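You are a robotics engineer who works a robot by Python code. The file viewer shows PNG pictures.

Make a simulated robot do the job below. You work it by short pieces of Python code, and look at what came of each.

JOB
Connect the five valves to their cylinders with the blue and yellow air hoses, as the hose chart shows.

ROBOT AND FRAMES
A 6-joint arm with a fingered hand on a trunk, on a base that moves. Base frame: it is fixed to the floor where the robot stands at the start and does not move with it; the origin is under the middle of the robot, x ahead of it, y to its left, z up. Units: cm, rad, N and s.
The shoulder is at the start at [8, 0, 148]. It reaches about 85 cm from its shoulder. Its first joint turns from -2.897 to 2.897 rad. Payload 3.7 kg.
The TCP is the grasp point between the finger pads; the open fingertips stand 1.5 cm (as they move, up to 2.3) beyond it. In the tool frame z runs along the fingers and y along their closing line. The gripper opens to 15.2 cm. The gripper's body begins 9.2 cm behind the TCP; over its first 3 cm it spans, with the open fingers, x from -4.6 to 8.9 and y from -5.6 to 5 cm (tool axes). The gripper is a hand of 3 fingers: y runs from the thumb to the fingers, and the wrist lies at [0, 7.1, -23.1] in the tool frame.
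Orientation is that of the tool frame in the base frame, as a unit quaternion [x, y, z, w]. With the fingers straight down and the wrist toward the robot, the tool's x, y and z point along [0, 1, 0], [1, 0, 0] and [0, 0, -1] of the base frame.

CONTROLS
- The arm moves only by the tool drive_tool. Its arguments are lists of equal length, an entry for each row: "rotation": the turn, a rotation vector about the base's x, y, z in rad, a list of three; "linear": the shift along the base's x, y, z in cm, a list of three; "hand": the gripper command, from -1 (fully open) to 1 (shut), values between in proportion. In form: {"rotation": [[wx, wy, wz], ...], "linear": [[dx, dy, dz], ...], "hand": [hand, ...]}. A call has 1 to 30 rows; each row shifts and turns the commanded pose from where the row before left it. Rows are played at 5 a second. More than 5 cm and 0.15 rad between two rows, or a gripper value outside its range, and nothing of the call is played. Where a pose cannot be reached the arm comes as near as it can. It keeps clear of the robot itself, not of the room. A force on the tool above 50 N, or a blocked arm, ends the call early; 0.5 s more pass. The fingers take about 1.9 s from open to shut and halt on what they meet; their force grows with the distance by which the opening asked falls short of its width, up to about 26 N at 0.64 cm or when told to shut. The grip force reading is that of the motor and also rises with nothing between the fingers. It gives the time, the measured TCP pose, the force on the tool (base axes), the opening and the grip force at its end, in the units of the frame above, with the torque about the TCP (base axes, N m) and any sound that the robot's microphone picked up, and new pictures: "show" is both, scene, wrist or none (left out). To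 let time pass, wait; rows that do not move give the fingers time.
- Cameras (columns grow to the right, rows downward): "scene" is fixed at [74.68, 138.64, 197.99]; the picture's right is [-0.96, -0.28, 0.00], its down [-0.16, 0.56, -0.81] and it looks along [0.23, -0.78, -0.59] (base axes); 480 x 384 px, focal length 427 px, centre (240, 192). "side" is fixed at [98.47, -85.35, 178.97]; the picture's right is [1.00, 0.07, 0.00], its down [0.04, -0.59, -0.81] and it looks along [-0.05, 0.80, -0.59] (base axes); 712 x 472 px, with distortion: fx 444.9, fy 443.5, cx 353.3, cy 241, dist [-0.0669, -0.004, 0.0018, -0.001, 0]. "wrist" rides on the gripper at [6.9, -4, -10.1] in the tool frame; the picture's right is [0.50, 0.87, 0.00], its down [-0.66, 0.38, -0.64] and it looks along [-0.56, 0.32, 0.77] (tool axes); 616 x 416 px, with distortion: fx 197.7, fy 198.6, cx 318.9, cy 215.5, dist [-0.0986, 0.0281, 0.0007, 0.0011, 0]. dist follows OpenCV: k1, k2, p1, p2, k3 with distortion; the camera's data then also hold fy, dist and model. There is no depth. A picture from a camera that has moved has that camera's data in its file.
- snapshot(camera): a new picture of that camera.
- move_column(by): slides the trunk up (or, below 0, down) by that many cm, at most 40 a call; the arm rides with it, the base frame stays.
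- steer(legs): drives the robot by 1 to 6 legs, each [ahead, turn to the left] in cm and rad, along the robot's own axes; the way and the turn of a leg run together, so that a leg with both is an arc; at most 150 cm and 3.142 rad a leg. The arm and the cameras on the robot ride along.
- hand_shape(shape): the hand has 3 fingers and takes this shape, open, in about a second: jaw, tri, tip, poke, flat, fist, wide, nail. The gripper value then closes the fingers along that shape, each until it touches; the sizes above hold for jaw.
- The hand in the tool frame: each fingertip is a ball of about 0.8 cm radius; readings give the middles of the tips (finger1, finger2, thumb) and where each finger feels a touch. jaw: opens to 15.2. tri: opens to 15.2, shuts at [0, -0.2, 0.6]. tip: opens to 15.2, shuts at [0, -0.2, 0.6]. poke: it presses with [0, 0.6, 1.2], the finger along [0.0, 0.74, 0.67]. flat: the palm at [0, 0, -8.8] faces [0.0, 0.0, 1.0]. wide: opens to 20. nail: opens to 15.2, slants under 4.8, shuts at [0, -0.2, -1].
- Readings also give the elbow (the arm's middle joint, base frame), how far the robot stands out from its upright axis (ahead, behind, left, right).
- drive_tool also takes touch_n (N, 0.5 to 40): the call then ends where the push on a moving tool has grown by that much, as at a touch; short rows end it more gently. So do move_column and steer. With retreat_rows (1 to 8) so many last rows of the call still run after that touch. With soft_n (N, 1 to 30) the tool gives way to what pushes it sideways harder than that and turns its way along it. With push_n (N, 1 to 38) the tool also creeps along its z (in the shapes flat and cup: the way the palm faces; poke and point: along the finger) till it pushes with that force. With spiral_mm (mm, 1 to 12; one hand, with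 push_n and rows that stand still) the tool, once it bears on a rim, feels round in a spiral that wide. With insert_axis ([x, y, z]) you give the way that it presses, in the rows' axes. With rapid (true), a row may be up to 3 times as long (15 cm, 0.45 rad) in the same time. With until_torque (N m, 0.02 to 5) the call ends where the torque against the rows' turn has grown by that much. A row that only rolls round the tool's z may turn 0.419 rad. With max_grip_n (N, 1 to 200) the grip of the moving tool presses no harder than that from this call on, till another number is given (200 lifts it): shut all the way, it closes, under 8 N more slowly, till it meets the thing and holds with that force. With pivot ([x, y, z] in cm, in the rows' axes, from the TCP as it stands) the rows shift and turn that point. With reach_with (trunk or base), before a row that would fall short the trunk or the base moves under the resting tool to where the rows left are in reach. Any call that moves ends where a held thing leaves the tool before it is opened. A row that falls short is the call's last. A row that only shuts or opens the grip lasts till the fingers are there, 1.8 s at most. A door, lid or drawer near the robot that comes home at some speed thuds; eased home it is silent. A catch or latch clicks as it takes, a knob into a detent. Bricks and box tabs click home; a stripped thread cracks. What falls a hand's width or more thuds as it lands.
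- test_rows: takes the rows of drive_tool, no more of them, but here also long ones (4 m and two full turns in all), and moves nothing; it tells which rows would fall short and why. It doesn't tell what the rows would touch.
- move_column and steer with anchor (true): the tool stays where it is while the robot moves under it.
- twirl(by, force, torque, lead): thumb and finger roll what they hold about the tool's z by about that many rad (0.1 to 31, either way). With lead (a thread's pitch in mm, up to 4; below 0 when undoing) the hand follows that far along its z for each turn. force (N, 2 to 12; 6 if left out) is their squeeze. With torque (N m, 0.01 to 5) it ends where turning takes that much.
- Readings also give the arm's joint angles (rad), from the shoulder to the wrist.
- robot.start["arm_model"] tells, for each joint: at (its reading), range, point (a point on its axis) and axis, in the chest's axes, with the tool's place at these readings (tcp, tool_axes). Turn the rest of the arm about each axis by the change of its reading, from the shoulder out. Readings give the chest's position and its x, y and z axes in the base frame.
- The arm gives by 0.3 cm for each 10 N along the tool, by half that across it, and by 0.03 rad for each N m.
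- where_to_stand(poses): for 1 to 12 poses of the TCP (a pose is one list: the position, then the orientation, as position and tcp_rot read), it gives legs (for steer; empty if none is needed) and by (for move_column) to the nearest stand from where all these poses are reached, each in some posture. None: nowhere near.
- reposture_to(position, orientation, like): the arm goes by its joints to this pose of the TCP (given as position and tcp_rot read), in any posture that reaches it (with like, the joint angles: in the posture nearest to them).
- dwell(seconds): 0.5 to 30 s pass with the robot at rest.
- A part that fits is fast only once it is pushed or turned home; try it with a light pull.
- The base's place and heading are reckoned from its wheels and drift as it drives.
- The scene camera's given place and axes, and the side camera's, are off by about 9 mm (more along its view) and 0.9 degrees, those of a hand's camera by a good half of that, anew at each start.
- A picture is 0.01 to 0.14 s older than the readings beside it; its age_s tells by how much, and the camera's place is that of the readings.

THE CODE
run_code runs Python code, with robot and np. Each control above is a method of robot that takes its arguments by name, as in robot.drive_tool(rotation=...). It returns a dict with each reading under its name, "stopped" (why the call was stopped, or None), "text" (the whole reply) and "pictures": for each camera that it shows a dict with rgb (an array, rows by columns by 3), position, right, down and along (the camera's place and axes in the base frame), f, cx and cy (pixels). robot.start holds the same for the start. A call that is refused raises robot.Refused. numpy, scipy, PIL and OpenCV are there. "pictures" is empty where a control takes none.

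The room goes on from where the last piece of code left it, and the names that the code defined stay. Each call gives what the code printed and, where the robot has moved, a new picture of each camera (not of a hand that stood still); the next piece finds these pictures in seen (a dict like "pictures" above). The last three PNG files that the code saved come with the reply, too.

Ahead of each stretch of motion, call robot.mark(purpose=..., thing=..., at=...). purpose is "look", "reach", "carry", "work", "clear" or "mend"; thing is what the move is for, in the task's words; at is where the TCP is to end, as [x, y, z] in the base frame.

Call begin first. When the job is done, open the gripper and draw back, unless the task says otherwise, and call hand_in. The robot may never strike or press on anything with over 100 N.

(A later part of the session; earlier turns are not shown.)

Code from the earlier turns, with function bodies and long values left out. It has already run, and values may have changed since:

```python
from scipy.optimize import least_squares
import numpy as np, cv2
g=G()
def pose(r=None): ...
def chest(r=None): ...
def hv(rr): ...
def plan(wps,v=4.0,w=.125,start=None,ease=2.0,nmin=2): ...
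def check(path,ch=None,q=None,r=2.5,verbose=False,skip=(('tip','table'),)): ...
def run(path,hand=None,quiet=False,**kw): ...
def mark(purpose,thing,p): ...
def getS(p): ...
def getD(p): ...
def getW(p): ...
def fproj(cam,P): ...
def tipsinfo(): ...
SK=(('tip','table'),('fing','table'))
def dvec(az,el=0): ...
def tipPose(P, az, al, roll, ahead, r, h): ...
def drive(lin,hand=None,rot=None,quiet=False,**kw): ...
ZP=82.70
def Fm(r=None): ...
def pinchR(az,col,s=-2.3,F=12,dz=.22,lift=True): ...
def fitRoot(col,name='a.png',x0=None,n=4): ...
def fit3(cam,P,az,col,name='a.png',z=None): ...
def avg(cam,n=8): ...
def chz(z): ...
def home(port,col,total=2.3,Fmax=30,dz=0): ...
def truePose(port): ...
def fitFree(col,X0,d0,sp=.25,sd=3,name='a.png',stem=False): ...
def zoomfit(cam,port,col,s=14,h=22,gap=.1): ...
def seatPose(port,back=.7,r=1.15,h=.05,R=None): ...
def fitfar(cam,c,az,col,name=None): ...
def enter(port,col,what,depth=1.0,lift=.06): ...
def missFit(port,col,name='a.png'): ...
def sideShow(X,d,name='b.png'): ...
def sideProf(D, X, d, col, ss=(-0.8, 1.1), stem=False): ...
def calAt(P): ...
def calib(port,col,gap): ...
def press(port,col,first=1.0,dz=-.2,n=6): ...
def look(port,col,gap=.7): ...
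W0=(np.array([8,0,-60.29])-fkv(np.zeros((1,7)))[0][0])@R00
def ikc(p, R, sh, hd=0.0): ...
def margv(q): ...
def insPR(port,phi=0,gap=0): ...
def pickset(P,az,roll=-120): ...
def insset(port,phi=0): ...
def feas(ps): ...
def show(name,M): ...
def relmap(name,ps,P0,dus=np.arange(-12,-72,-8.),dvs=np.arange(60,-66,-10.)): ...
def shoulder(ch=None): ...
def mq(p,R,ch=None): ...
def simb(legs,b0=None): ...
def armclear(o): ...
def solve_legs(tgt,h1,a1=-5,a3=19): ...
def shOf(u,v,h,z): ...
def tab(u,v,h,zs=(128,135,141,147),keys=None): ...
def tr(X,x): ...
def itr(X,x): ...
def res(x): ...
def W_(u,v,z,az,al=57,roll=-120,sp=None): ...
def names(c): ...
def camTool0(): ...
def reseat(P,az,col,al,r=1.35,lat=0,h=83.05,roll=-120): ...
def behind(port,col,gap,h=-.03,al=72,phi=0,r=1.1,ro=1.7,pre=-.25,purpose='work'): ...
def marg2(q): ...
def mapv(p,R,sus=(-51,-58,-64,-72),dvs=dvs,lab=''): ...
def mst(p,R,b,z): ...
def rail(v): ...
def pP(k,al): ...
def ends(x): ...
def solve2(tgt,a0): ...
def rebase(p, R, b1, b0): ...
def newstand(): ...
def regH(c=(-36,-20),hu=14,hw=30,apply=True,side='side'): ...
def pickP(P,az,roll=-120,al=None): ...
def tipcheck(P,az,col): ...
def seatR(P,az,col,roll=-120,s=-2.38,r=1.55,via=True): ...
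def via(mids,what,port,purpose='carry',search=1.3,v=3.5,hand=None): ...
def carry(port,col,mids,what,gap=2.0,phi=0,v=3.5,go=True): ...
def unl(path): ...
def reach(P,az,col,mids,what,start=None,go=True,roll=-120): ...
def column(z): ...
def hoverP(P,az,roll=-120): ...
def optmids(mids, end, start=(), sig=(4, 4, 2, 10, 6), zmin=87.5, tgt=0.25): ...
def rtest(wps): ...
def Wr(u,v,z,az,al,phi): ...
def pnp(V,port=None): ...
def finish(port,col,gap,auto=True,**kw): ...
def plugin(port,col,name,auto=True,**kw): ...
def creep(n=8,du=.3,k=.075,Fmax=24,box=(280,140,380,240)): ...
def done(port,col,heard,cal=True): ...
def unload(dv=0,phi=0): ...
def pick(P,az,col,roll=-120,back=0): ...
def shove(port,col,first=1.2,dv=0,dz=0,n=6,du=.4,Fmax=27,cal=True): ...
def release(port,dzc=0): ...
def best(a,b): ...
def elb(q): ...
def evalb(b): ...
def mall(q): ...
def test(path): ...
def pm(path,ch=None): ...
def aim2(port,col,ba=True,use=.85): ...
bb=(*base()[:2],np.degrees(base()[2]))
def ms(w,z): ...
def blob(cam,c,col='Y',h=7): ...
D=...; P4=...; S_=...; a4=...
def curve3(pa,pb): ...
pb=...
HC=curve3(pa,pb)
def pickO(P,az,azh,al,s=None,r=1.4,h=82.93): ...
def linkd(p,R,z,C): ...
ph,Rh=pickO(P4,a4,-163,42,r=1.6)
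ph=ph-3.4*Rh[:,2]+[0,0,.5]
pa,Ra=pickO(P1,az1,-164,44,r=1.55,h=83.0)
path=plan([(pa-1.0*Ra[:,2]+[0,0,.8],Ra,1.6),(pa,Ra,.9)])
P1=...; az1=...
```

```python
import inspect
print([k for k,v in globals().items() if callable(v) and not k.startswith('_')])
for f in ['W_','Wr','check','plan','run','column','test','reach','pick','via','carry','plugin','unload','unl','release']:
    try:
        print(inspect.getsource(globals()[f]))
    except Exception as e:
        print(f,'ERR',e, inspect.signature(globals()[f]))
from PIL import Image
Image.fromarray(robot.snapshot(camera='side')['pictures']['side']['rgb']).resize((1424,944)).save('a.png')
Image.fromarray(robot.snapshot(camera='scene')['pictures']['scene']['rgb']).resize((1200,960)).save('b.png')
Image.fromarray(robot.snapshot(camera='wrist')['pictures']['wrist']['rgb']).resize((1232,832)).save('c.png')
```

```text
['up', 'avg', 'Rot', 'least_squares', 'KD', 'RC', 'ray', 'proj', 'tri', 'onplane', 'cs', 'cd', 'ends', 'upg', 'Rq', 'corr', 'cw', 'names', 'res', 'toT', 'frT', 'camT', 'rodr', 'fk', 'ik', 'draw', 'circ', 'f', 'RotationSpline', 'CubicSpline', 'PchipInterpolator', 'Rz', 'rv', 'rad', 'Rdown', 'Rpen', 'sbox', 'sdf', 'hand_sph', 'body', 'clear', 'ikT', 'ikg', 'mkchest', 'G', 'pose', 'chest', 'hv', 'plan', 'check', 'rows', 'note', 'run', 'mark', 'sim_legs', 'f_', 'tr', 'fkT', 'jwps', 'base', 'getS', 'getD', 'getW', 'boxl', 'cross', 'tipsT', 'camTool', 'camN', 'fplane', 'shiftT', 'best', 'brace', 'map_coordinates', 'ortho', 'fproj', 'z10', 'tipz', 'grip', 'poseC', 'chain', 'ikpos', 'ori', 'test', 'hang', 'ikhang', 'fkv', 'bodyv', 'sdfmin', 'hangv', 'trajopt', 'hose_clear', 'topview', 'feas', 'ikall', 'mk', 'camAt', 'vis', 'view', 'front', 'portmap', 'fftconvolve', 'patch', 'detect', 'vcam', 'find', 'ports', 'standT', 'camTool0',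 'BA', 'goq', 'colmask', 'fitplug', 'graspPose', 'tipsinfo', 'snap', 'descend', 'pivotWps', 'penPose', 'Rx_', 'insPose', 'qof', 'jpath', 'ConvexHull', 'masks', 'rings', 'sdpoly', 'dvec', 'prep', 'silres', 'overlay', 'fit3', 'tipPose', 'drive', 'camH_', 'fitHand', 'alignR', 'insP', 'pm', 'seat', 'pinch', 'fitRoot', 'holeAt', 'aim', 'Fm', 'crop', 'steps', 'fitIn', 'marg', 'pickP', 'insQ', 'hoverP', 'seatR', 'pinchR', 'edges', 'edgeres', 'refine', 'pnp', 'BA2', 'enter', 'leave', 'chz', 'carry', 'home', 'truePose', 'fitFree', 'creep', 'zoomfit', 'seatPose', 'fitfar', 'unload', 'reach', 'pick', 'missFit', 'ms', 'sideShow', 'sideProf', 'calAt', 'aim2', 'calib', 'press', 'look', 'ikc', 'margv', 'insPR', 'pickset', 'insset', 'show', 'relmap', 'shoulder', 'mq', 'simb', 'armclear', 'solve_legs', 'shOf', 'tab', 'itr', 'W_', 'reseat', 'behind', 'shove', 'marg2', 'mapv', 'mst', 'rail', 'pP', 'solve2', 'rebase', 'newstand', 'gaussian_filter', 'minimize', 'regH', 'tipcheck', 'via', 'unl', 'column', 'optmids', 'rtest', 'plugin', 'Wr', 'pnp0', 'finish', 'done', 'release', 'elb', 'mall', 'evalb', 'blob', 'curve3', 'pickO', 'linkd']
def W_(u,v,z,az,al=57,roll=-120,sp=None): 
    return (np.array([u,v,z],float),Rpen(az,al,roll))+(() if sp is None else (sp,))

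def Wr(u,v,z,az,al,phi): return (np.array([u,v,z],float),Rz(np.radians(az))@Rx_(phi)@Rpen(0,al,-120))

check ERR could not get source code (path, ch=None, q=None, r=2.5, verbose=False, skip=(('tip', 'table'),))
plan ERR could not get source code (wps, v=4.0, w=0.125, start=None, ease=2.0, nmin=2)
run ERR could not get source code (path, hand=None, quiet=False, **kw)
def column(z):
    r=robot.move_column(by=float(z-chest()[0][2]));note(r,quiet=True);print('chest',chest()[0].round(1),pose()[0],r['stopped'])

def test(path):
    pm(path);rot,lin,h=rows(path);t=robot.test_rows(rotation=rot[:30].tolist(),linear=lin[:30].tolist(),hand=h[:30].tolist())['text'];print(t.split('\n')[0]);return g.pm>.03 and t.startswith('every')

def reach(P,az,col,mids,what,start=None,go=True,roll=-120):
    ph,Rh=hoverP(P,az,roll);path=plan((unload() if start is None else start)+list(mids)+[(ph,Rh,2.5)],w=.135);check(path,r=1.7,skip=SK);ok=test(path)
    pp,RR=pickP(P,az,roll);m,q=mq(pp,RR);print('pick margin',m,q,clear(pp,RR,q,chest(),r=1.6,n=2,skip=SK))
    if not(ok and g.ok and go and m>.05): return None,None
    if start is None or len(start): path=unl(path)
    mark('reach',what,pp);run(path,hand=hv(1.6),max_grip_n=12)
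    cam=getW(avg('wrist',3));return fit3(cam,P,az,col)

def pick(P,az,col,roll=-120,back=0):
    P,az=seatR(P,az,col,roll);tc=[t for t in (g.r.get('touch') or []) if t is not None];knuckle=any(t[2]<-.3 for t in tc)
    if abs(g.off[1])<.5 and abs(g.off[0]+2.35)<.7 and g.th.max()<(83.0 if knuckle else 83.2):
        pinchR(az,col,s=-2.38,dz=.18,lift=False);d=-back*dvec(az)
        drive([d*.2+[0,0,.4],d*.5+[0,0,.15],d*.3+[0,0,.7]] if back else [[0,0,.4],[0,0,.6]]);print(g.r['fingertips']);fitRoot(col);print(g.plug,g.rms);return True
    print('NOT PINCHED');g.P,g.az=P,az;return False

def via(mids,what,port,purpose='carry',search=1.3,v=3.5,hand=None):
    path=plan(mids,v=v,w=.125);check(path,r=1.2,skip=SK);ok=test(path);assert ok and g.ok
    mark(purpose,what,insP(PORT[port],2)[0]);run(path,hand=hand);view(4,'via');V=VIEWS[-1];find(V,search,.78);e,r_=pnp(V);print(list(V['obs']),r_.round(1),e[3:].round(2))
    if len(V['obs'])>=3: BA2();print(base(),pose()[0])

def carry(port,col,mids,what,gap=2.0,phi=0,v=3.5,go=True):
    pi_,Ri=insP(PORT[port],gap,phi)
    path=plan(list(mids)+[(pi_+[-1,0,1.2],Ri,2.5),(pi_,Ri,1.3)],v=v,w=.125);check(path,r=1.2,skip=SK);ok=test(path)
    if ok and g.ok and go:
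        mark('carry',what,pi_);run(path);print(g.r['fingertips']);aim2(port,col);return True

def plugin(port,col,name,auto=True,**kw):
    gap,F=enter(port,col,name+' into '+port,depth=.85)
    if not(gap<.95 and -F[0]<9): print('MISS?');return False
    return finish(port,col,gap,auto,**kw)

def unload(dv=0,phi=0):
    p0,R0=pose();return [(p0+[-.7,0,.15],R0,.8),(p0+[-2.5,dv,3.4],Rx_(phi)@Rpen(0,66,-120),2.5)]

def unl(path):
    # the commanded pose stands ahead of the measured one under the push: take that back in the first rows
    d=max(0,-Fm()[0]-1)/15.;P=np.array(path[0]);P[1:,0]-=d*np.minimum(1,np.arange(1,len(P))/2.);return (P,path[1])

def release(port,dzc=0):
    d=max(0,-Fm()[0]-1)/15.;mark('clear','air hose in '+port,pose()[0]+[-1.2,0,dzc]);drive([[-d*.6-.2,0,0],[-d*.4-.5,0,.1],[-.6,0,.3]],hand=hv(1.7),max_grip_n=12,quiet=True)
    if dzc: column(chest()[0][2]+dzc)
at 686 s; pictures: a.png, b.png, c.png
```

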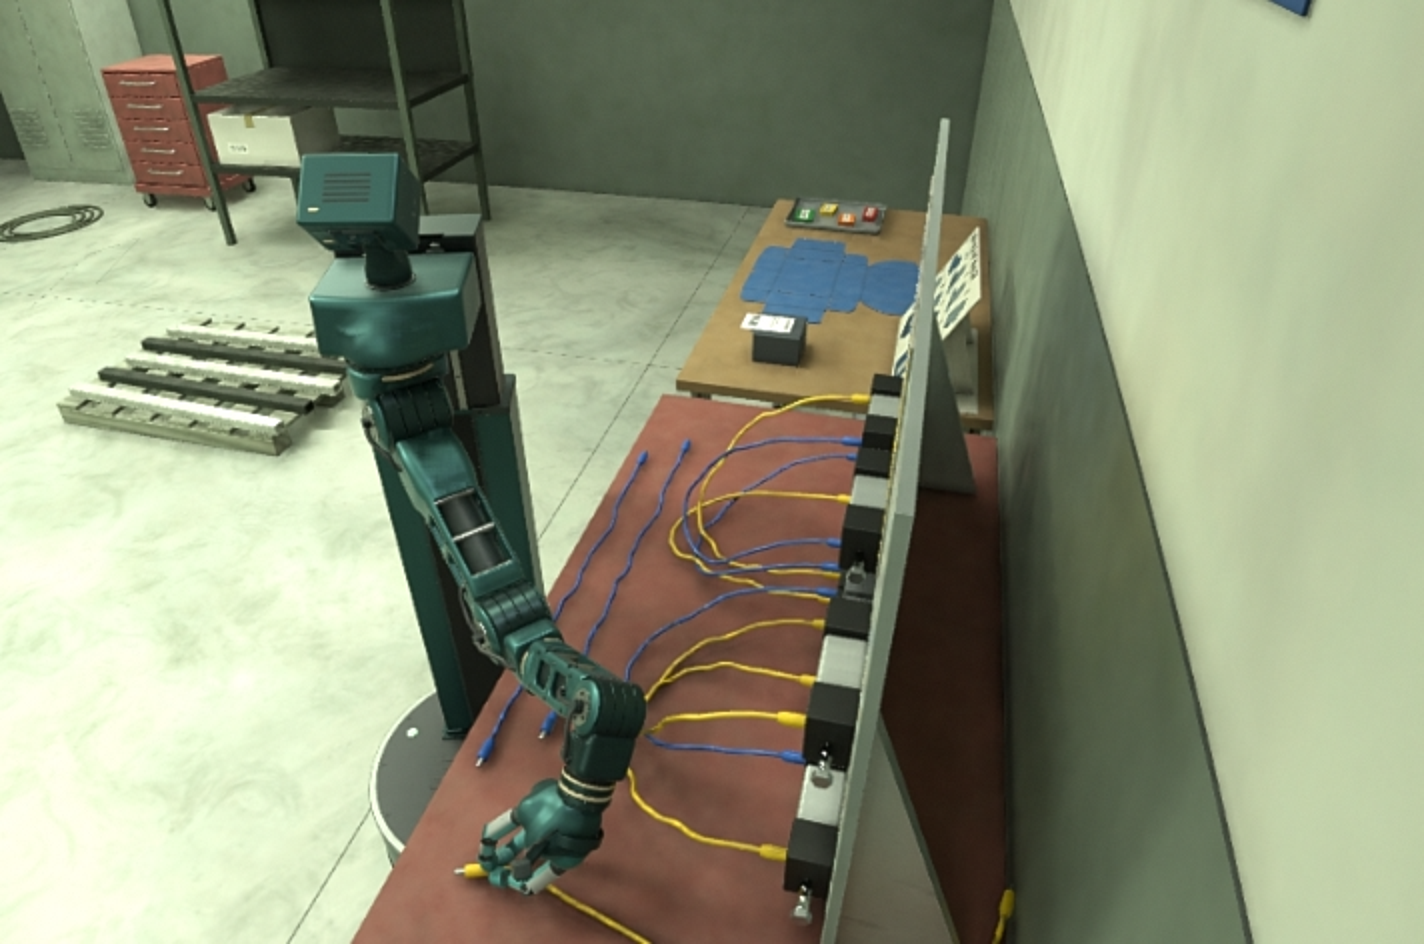

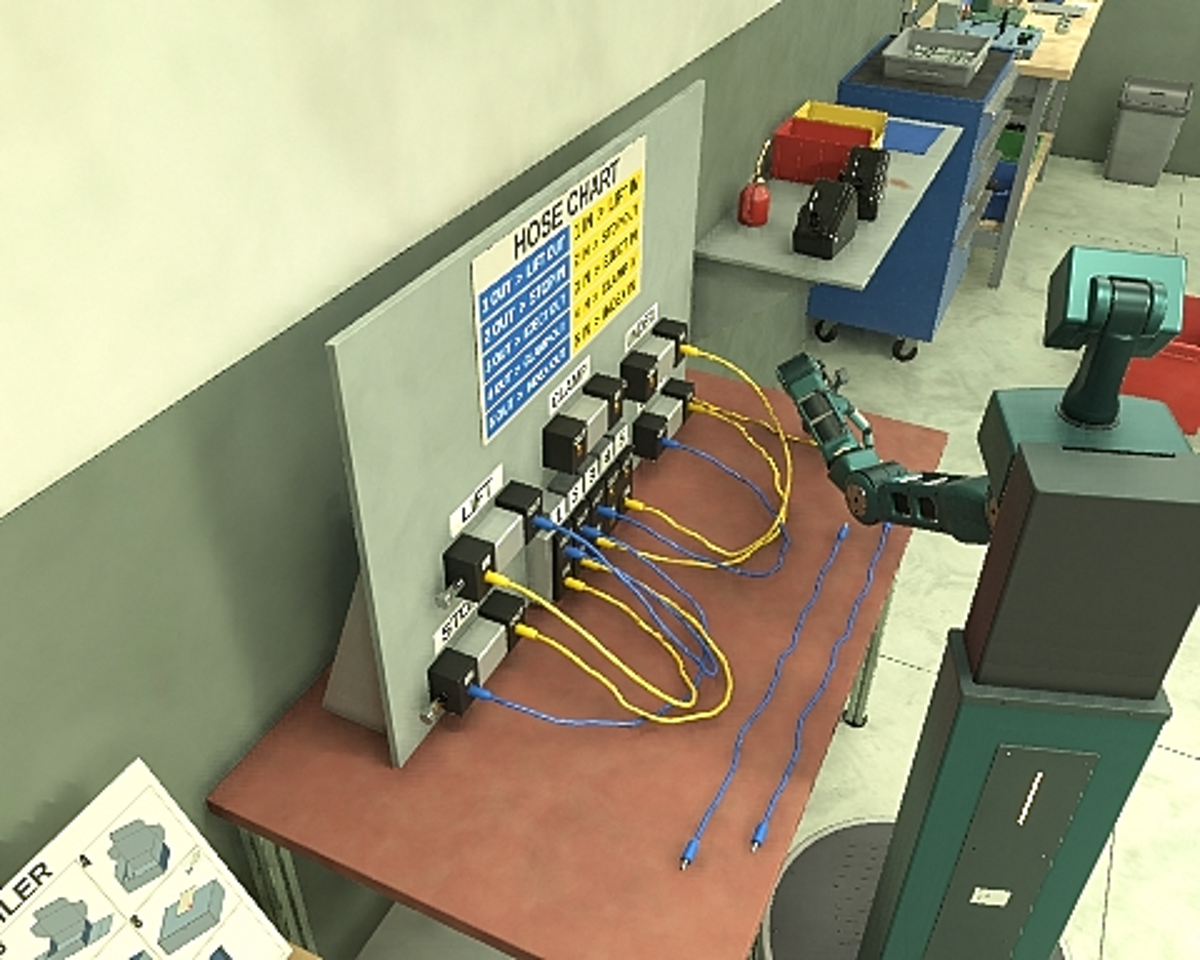

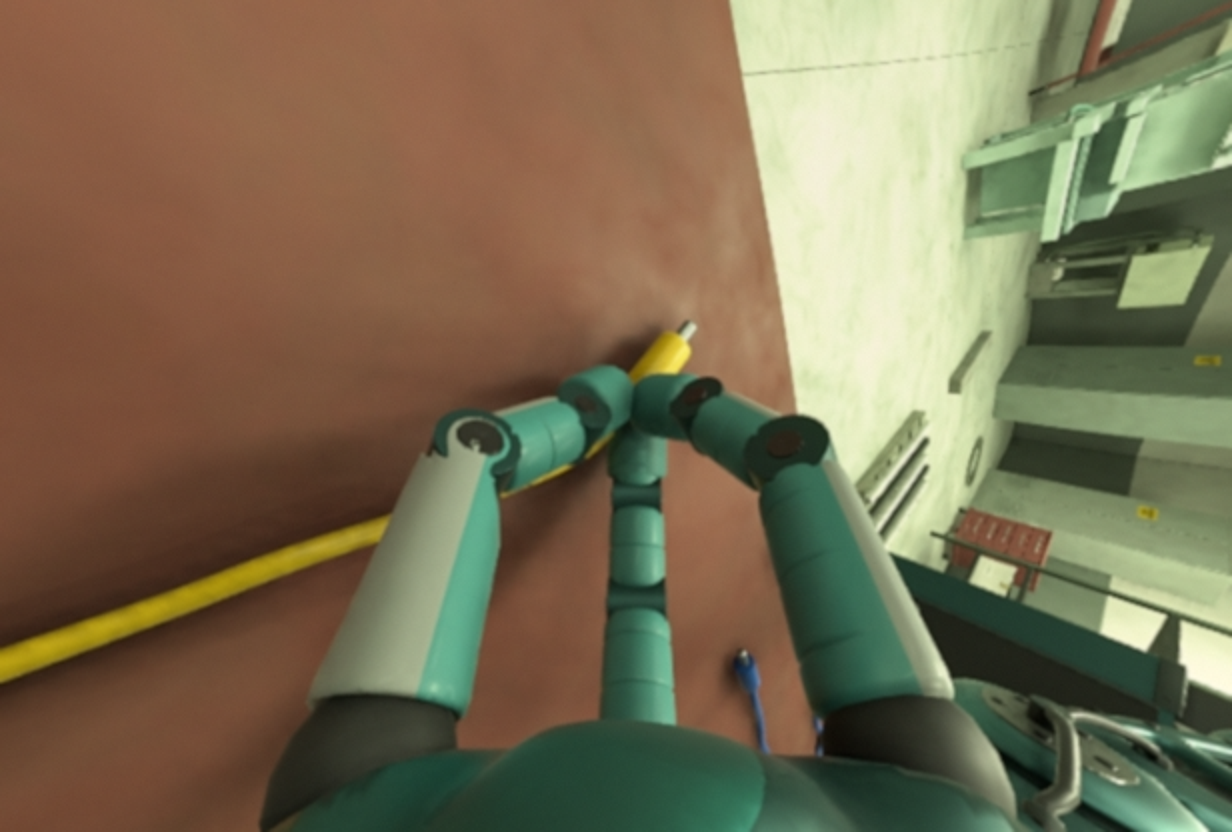

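```python
print(pose(),chest()[0],g.r['joints'] if 'joints' in g.r else list(g.r.keys()))
path=plan([W_(-45,-50,88,-152,47),W_(-63,-58,93,-135,52)],v=2.8,w=.125);check(path,r=1.2,skip=SK);print(test(path),g.ok)
```

```text
(array([-37.  , -45.22,  84.61]), array([[-0.46, -0.58, -0.67],
       [-0.65,  0.73, -0.19],
       [ 0.6 ,  0.35, -0.72]])) [-69.63   7.29 114.2 ] ['stopped', 'text', 'time', 'position', 'tcp_rot', 'force', 'torque', 'grip_width', 'finger_force', 'shape', 'fingertips', 'joint angles', 'elbow', "joints allow a turn about the tool's z of", 'trunk travel left (down, up)', 'robot x, y, heading', 'stands out', 'chest position', 'chest axes', 'stops so far', 'pictures']
rows 13 ikerr 0.01 dq 0.12 jmargin 0.22 q_end [ 0.08  0.72  0.    1.79 -0.07 -1.75  1.77] [(4.0, 'upper', 'table', 7), (6.8, 'palm', 'table', 0), (8.8, 'fore', 'table', 6)]
margin min 0.13 at 0/13, end 0.25, largest joint step 0.12, q1 -0.53..0.08, elbow x 32.9
every row is in reach
True True
at 686 s; pictures: scene, wrist, side
```

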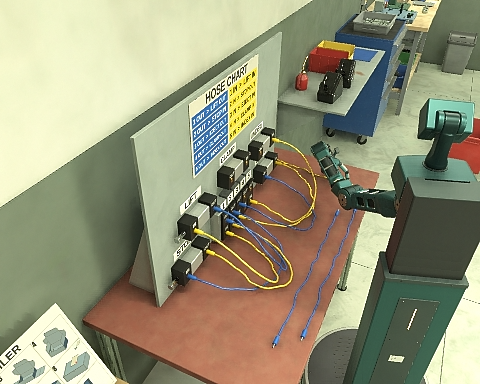

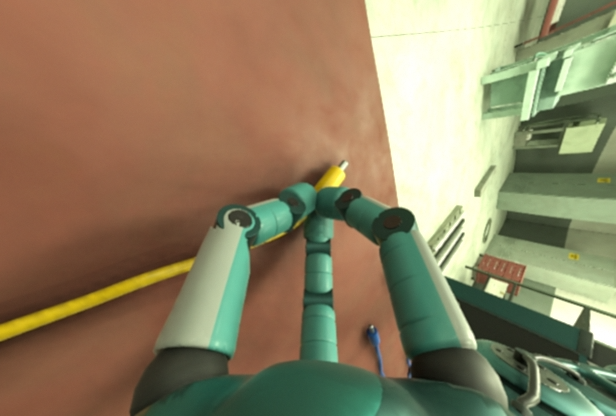

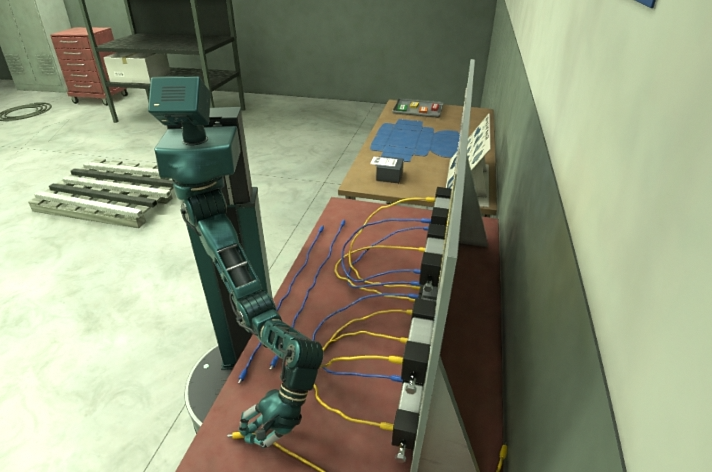

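```python
mark('carry','yellow air hose for valve 4 IN',[-63,-58,93]);run(path);print(g.r['fingertips'],Fm().round(1),g.r['finger_force']);fitRoot('Y');print(g.plug,g.rms)
D=getD(avg('side',8));Image.fromarray(D['rgb'].astype(np.uint8)).resize((1424,944)).save('a.png')
S=getS(avg('scene',10));Image.fromarray(S['rgb'].astype(np.uint8)[100:260,230:430]).resize((1200,960),Image.BICUBIC).save('b.png')
```

```text
t 688.5 stop None p [-62.93 -57.79  92.91] F [ 2.55  0.52 -0.1 ] w 0.0 gf 5.2 {"joints allow a turn about the tool's z of": [1.222, -0.349], 'stops so far': 1}
   off target [ 0.07  0.21 -0.09] ang 0.004
[[0.53, 0.29, 0.49], [-0.79, 0.44, 0.87], [0.0, -1.06, 0.69]] [ 2.5  0.5 -0.1] 5.2
root: ahead 0.62 lat -0.16 up -0.11 yaw -2.2 pitch 8.4 rms 0.20 [47, 17, 0] tip [2.02 1.45 4.45]
(array([0.57, 0.5 , 2.49]), array([0.55, 0.36, 0.75])) 0.2028604225126914
at 689 s; pictures: scene, wrist, side, a.png, b.png
```

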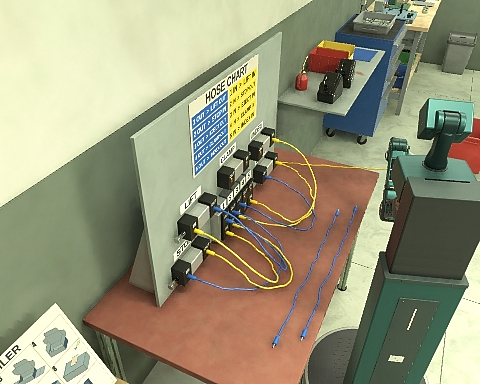

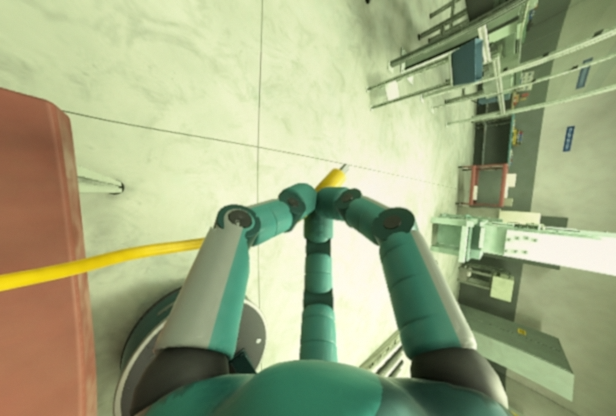

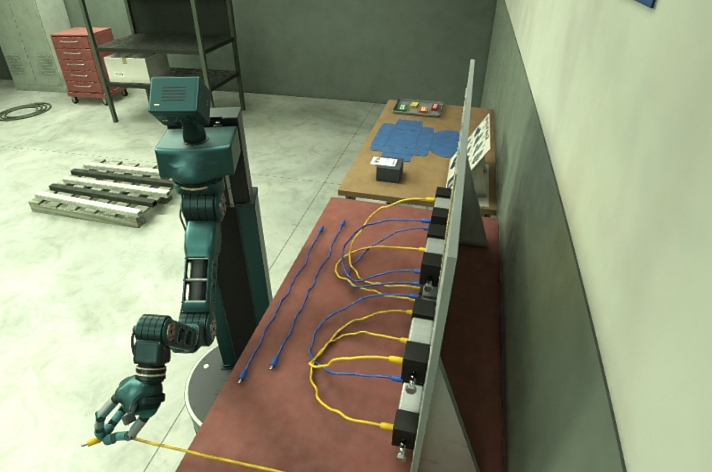

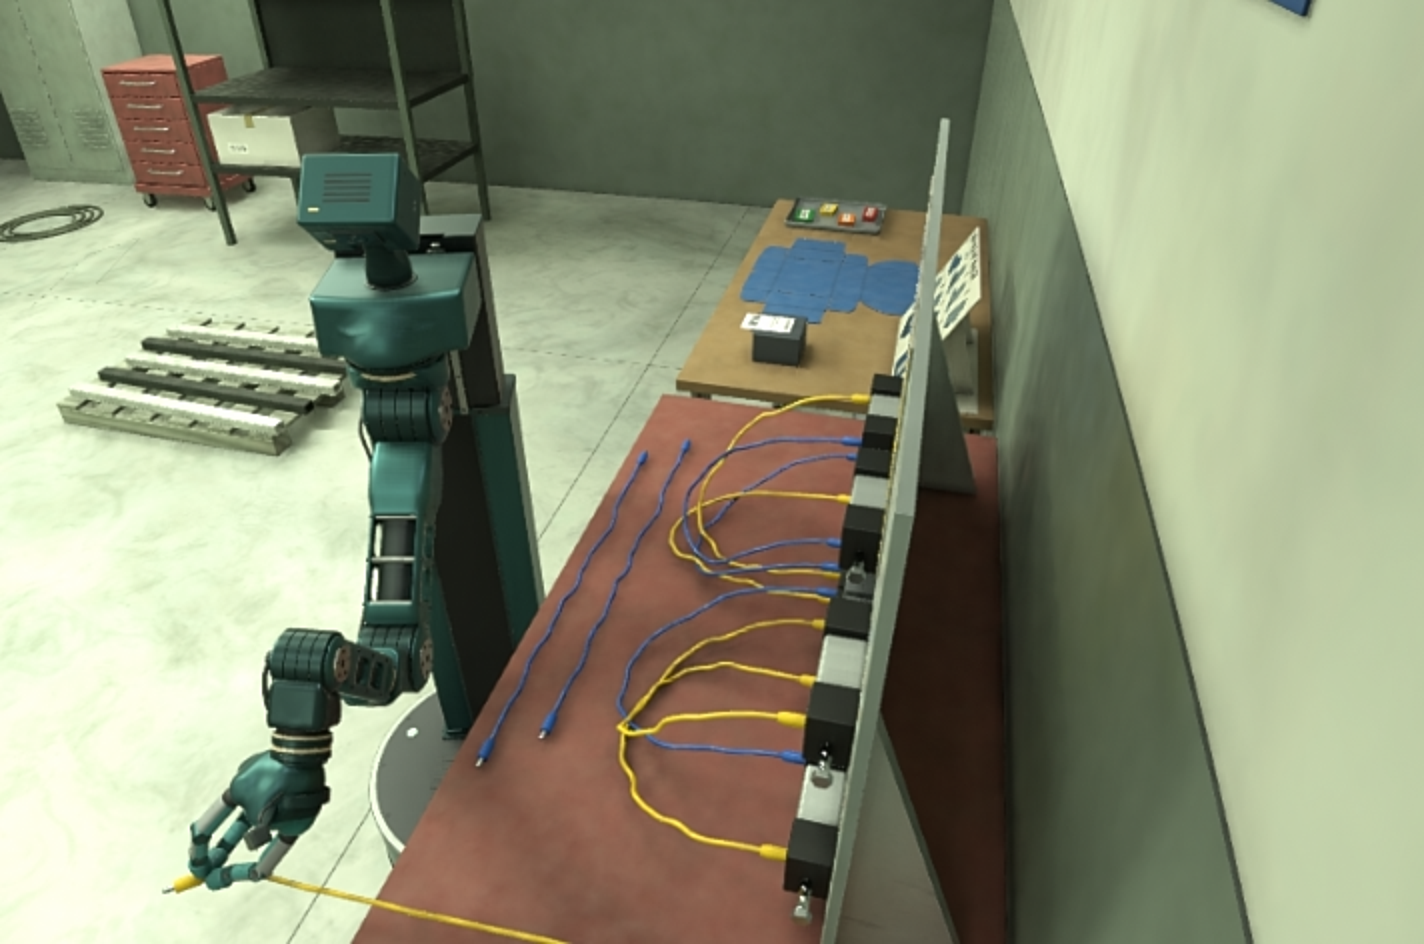

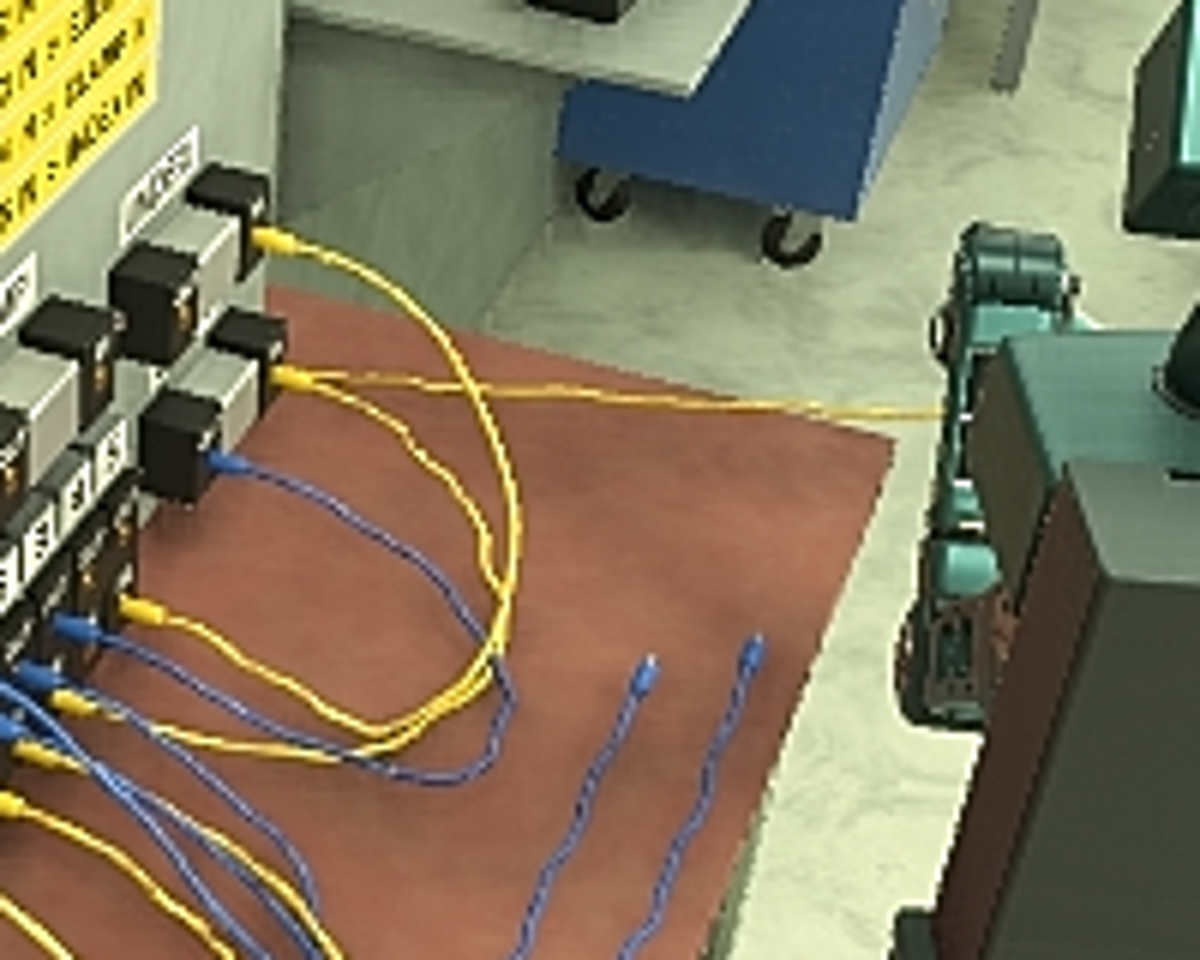

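```python
C0=np.array([1.5,-50,82.6]);dist=lambda p:np.linalg.norm(np.array(p)-C0)
print(dist(pose()[0]))
for w in [(-58,-70,96,-135,52),(-56,-74,96,-135,52),(-56,-74,96,-130,56),(-54,-78,97,-128,60),(-58,-77,99,-128,60),(-60,-76,100,-128,60),(-52,-80,98,-125,62)]:
    W=W_(*w);print(w,'%.1f'%dist(W[0]),'ang %.0f'%np.degrees(np.arctan2(-50-w[1],1.5-w[0])),ms(W,114.2))
```

```text
65.71546143002477
(-58, -70, 96, -135, 52) 64.2 ang 19 ('0.64', array([ 0.04,  1.12,  0.  ,  0.99, -0.1 , -1.36,  1.83]))
(-56, -74, 96, -135, 52) 63.7 ang 23 ('-0.08', array([ 0.03,  1.45,  0.  ,  0.22, -0.13, -0.93,  1.89]))
(-56, -74, 96, -130, 56) 63.7 ang 23 ('0.36', array([ 0.03,  1.24,  0.  ,  0.66, -0.09, -1.11,  1.75]))
(-54, -78, 97, -128, 60) 63.8 ang 27 ('-0.21', array([ 0.01,  1.43,  0.  ,  0.09, -0.15, -0.83,  1.76]))
(-58, -77, 99, -128, 60) 67.4 ang 24 ('0.03', array([ 0.07,  1.42,  0.  ,  0.33, -0.09, -0.9 ,  1.67]))
(-60, -76, 100, -128, 60) 69.0 ang 23 ('0.39', array([ 0.1 ,  1.28,  0.  ,  0.69, -0.05, -1.12,  1.62]))
(-52, -80, 98, -125, 62) 63.2 ang 29 ('-0.32', array([-0.  ,  1.43,  0.  , -0.02, -0.14, -0.81,  1.7 ]))
at 689 s; pictures: none, as the robot has not moved
```

```python
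path=plan([W_(-58.5,-65,94.5,-133,54),W_(-56,-73,96.5,-130,57),W_(-58.5,-75,98.5,-128,60)],v=2.2,w=.125);check(path,r=1.2,skip=SK);ok=test(path);assert ok and g.ok
mark('carry','yellow air hose for valve 4 IN',[-58.5,-75,98.5]);run(path);print(dist(pose()[0]),g.r['fingertips'],Fm().round(1),g.r['finger_force']);fitRoot('Y');print(g.plug,g.rms)
S=getS(avg('scene',10));Image.fromarray(S['rgb'].astype(np.uint8)[100:260,230:430]).resize((1200,960),Image.BICUBIC).save('b.png')
```

```text
rows 12 ikerr 0.01 dq 0.15 jmargin 0.26 q_end [ 0.07  1.21  0.    0.79 -0.07 -1.16  1.64] [(7.6, 'upper', 'table', 0), (11.6, 'fore', 'table', 0), (14.7, 'palm', 'table', 2)]
margin min 0.24 at 0/12, end 0.49, largest joint step 0.15, q1 0.02..0.07, elbow x 33.2
every row is in reach
t 691.5 stop None p [-58.54 -75.24  98.66] F [-0.61 -0.53 -0.5 ] w 0.0 gf 4.7 {"joints allow a turn about the tool's z of": [1.047, -0.349], 'stops so far': 1}
   off target [-0.04 -0.24  0.16] ang 0.004
67.08341152500954 [[0.53, 0.29, 0.49], [-0.79, 0.44, 0.87], [0.0, -1.06, 0.69]] [-0.6 -0.5 -0.5] 4.7
root: ahead 0.56 lat -0.15 up -0.10 yaw 0.8 pitch 9.9 rms 0.27 [48, 20, 0] tip [2.18 1.28 4.33]
(array([0.62, 0.42, 2.41]), array([0.6 , 0.33, 0.73])) 0.27255680942290206
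at 692 s; pictures: scene, wrist, side, a.png, b.png
```

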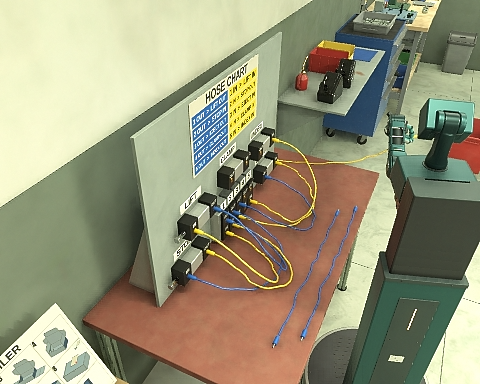

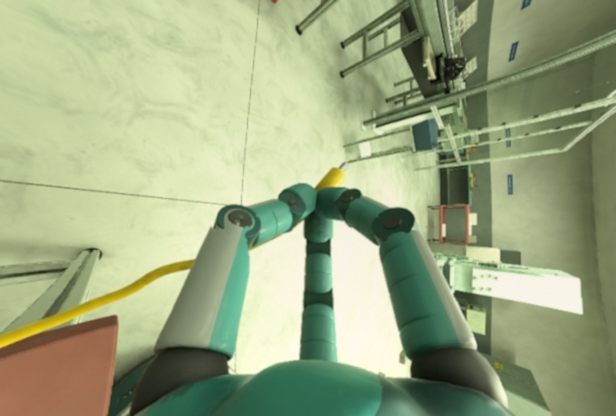

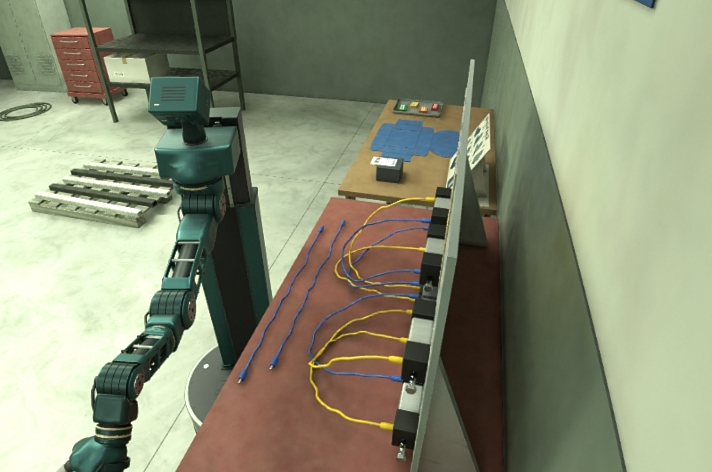

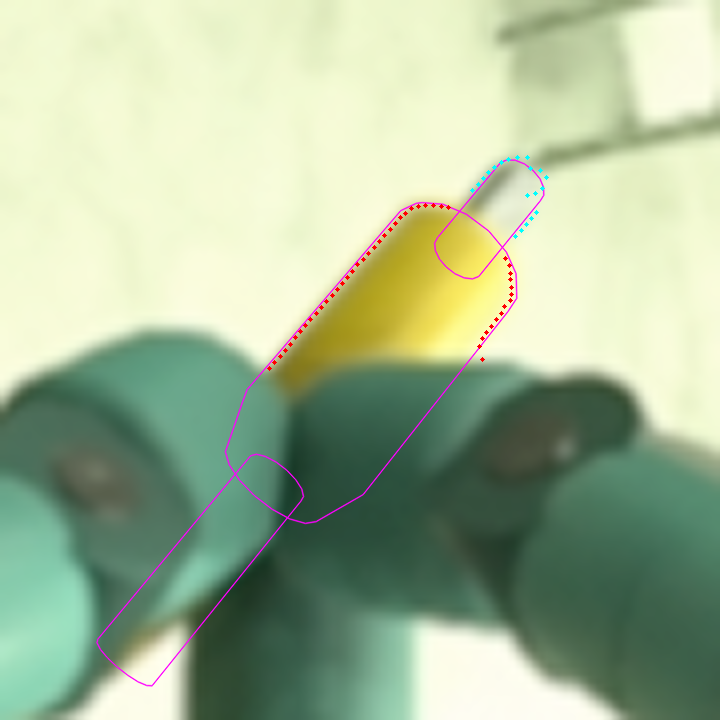

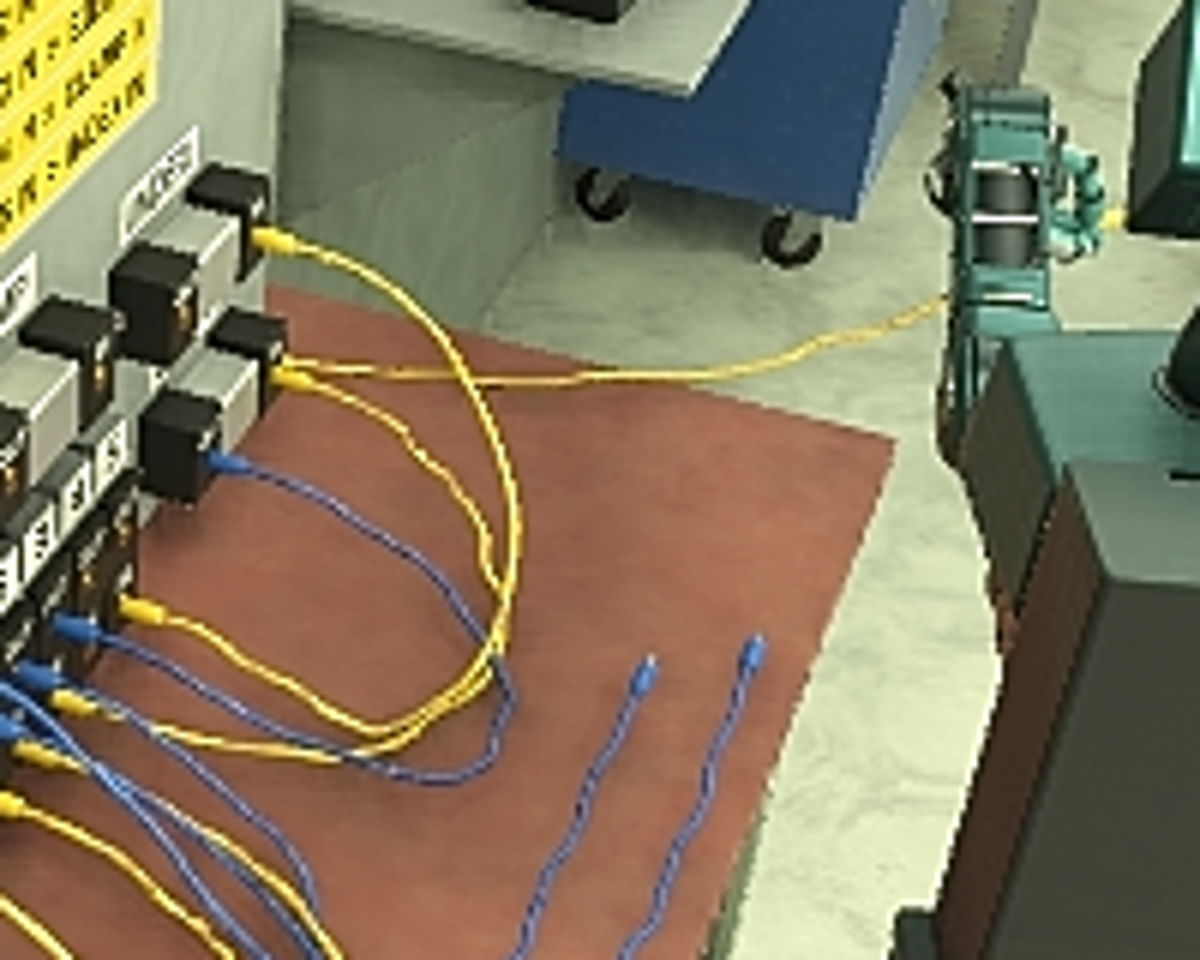

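```python
path=plan([W_(-63,-68,99.5,-125,59),W_(-66,-61,100,-115,62)],v=3.2,w=.125);check(path,r=1.2,skip=SK);ok=test(path);assert ok and g.ok
mark('carry','yellow air hose for valve 4 IN',[-66,-61,133]);run(path);print(Fm().round(1))
if np.linalg.norm(Fm())<1.8:
    column(147.2);print(Fm().round(1),g.r['fingertips'])
fitRoot('Y');print(g.plug,g.rms)
S=getS(avg('scene',10));Image.fromarray(S['rgb'].astype(np.uint8)[100:260,230:430]).resize((1200,960),Image.BICUBIC).save('b.png')
```

```text
rows 8 ikerr 0.01 dq 0.21 jmargin 0.19 q_end [ 0.25  0.77  0.    1.9   0.23 -1.82  1.39] [(11.8, 'upper', 'table', 7), (16.8, 'fore', 'table', 6), (18.4, 'palm', 'table', 0)]
margin min 0.18 at 8/8, end 0.18, largest joint step 0.21, q1 0.07..0.25, elbow x 33.5
every row is in reach
t 693.6 stop None p [-66.21 -60.92 100.02] F [-0.51  0.51 -0.2 ] w 0.0 gf 5.0 {"joints allow a turn about the tool's z of": [1.571, -0.175], 'stops so far': 1}
   off target [-0.21  0.08  0.02] ang 0.005
[-0.5  0.5 -0.2]
chest [-69.6   7.1 146.8] [-66.1  -60.9  132.95] None
[ 0.4  0.3 -0.5] [[0.53, 0.29, 0.49], [-0.79, 0.44, 0.87], [0.0, -1.06, 0.69]]
root: ahead 0.77 lat 0.01 up -0.31 yaw 1.5 pitch 12.1 rms 0.43 [19, 20, 0] tip [2.33 1.13 4.5 ]
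(array([0.69, 0.26, 2.65]), array([0.63, 0.33, 0.71])) 0.4310285596349908
at 698 s; pictures: scene, wrist, side, a.png, b.png
```

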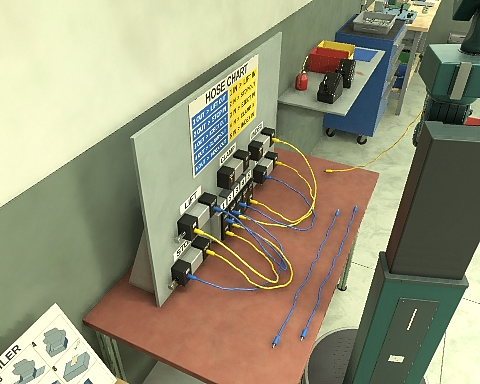

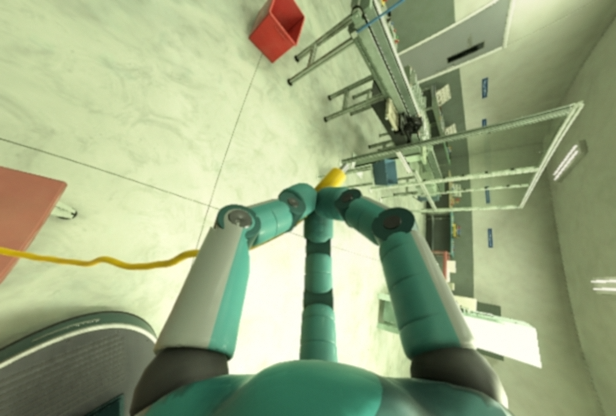

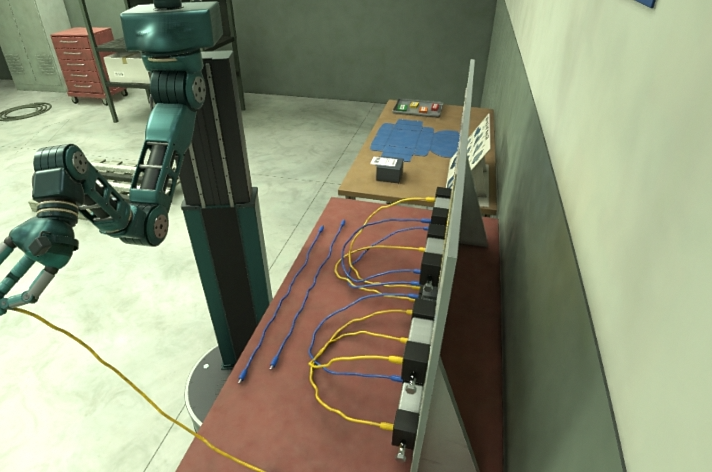

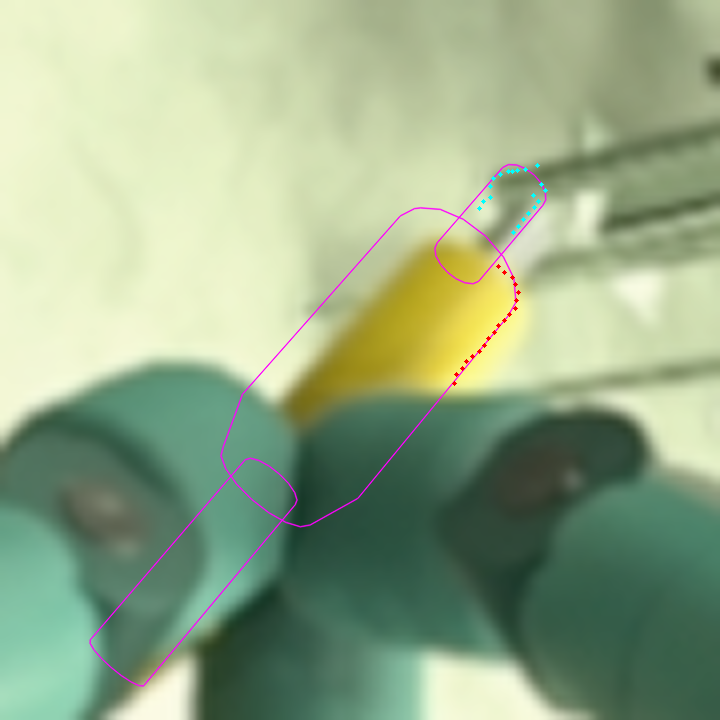

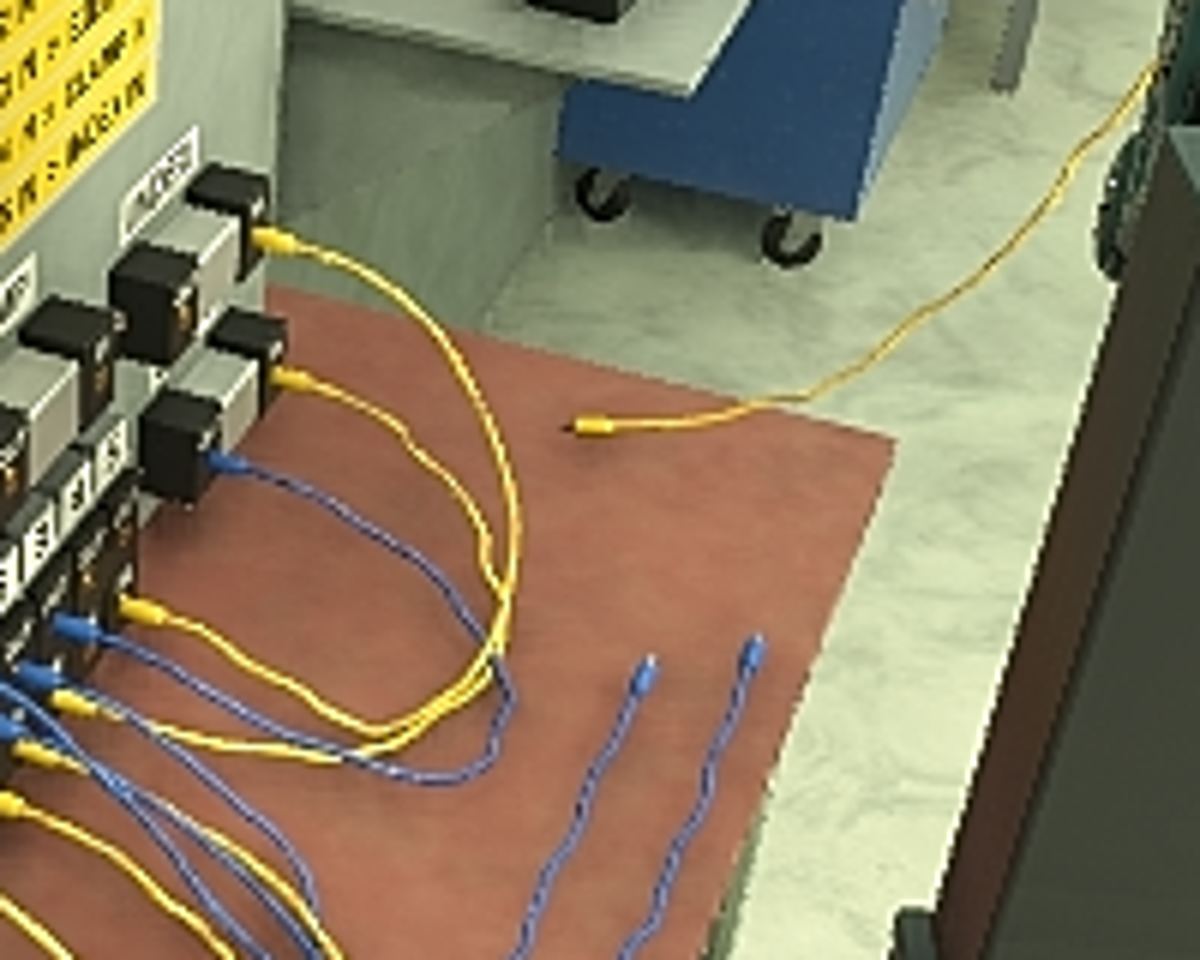

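```python
g.plug=(np.array([.6,.45,2.45]),np.array([.58,.34,.74])/np.linalg.norm([.58,.34,.74]))
path=plan([W_(-60,-62,139,-98,74),W_(-49,-62,146,-80,85),W_(-34,-61,151,-58,92)],v=3.3,w=.125);check(path,r=1.2,skip=SK);print(test(path),g.ok)
for w in [(-34,-61,151,-58,92),(-30,-63,151.5,-50,92),(-29,-57,142,-42,85),(-30,-42,128,-28,72),(-29,-26,115,-14,62),(-25,-12,105,-3,57)]:
    print(w,[ms(W_(*w),z)[0] for z in (147,143,139)])
for al in (57,71): print(al,[ms(pP('4IN',al),z)[0] for z in (147,143,141,139,137)])
```

```text
rows 14 ikerr 0.00 dq 0.07 jmargin 0.18 q_end [-0.    1.04  0.    1.6   0.8  -1.52  0.77] [(32.3, 'fing', 'panel', 14), (33.1, 'cam', 'panel', 14), (33.5, 'cam', 'brace', 14)]
margin min 0.17 at 0/14, end 0.48, largest joint step 0.07, q1 -0.00..0.26, elbow x 33.6
every row is in reach
True True
(-34, -61, 151, -58, 92) ['0.49', '0.45', '0.42']
(-30, -63, 151.5, -50, 92) ['0.55', '0.52', '0.50']
(-29, -57, 142, -42, 85) ['0.39', '0.35', '0.32']
(-30, -42, 128, -28, 72) ['0.09', '0.04', '-0.01']
(-29, -26, 115, -14, 62) ['0.02', '-0.06', '-0.13']
(-25, -12, 105, -3, 57) ['0.25', '0.14', '0.04']
57 ['-0.10', '0.50', '0.65', '0.77', '0.75']
71 ['-0.20', '0.34', '0.54', '0.69', '0.81']
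at 698 s; pictures: scene, wrist, side
```

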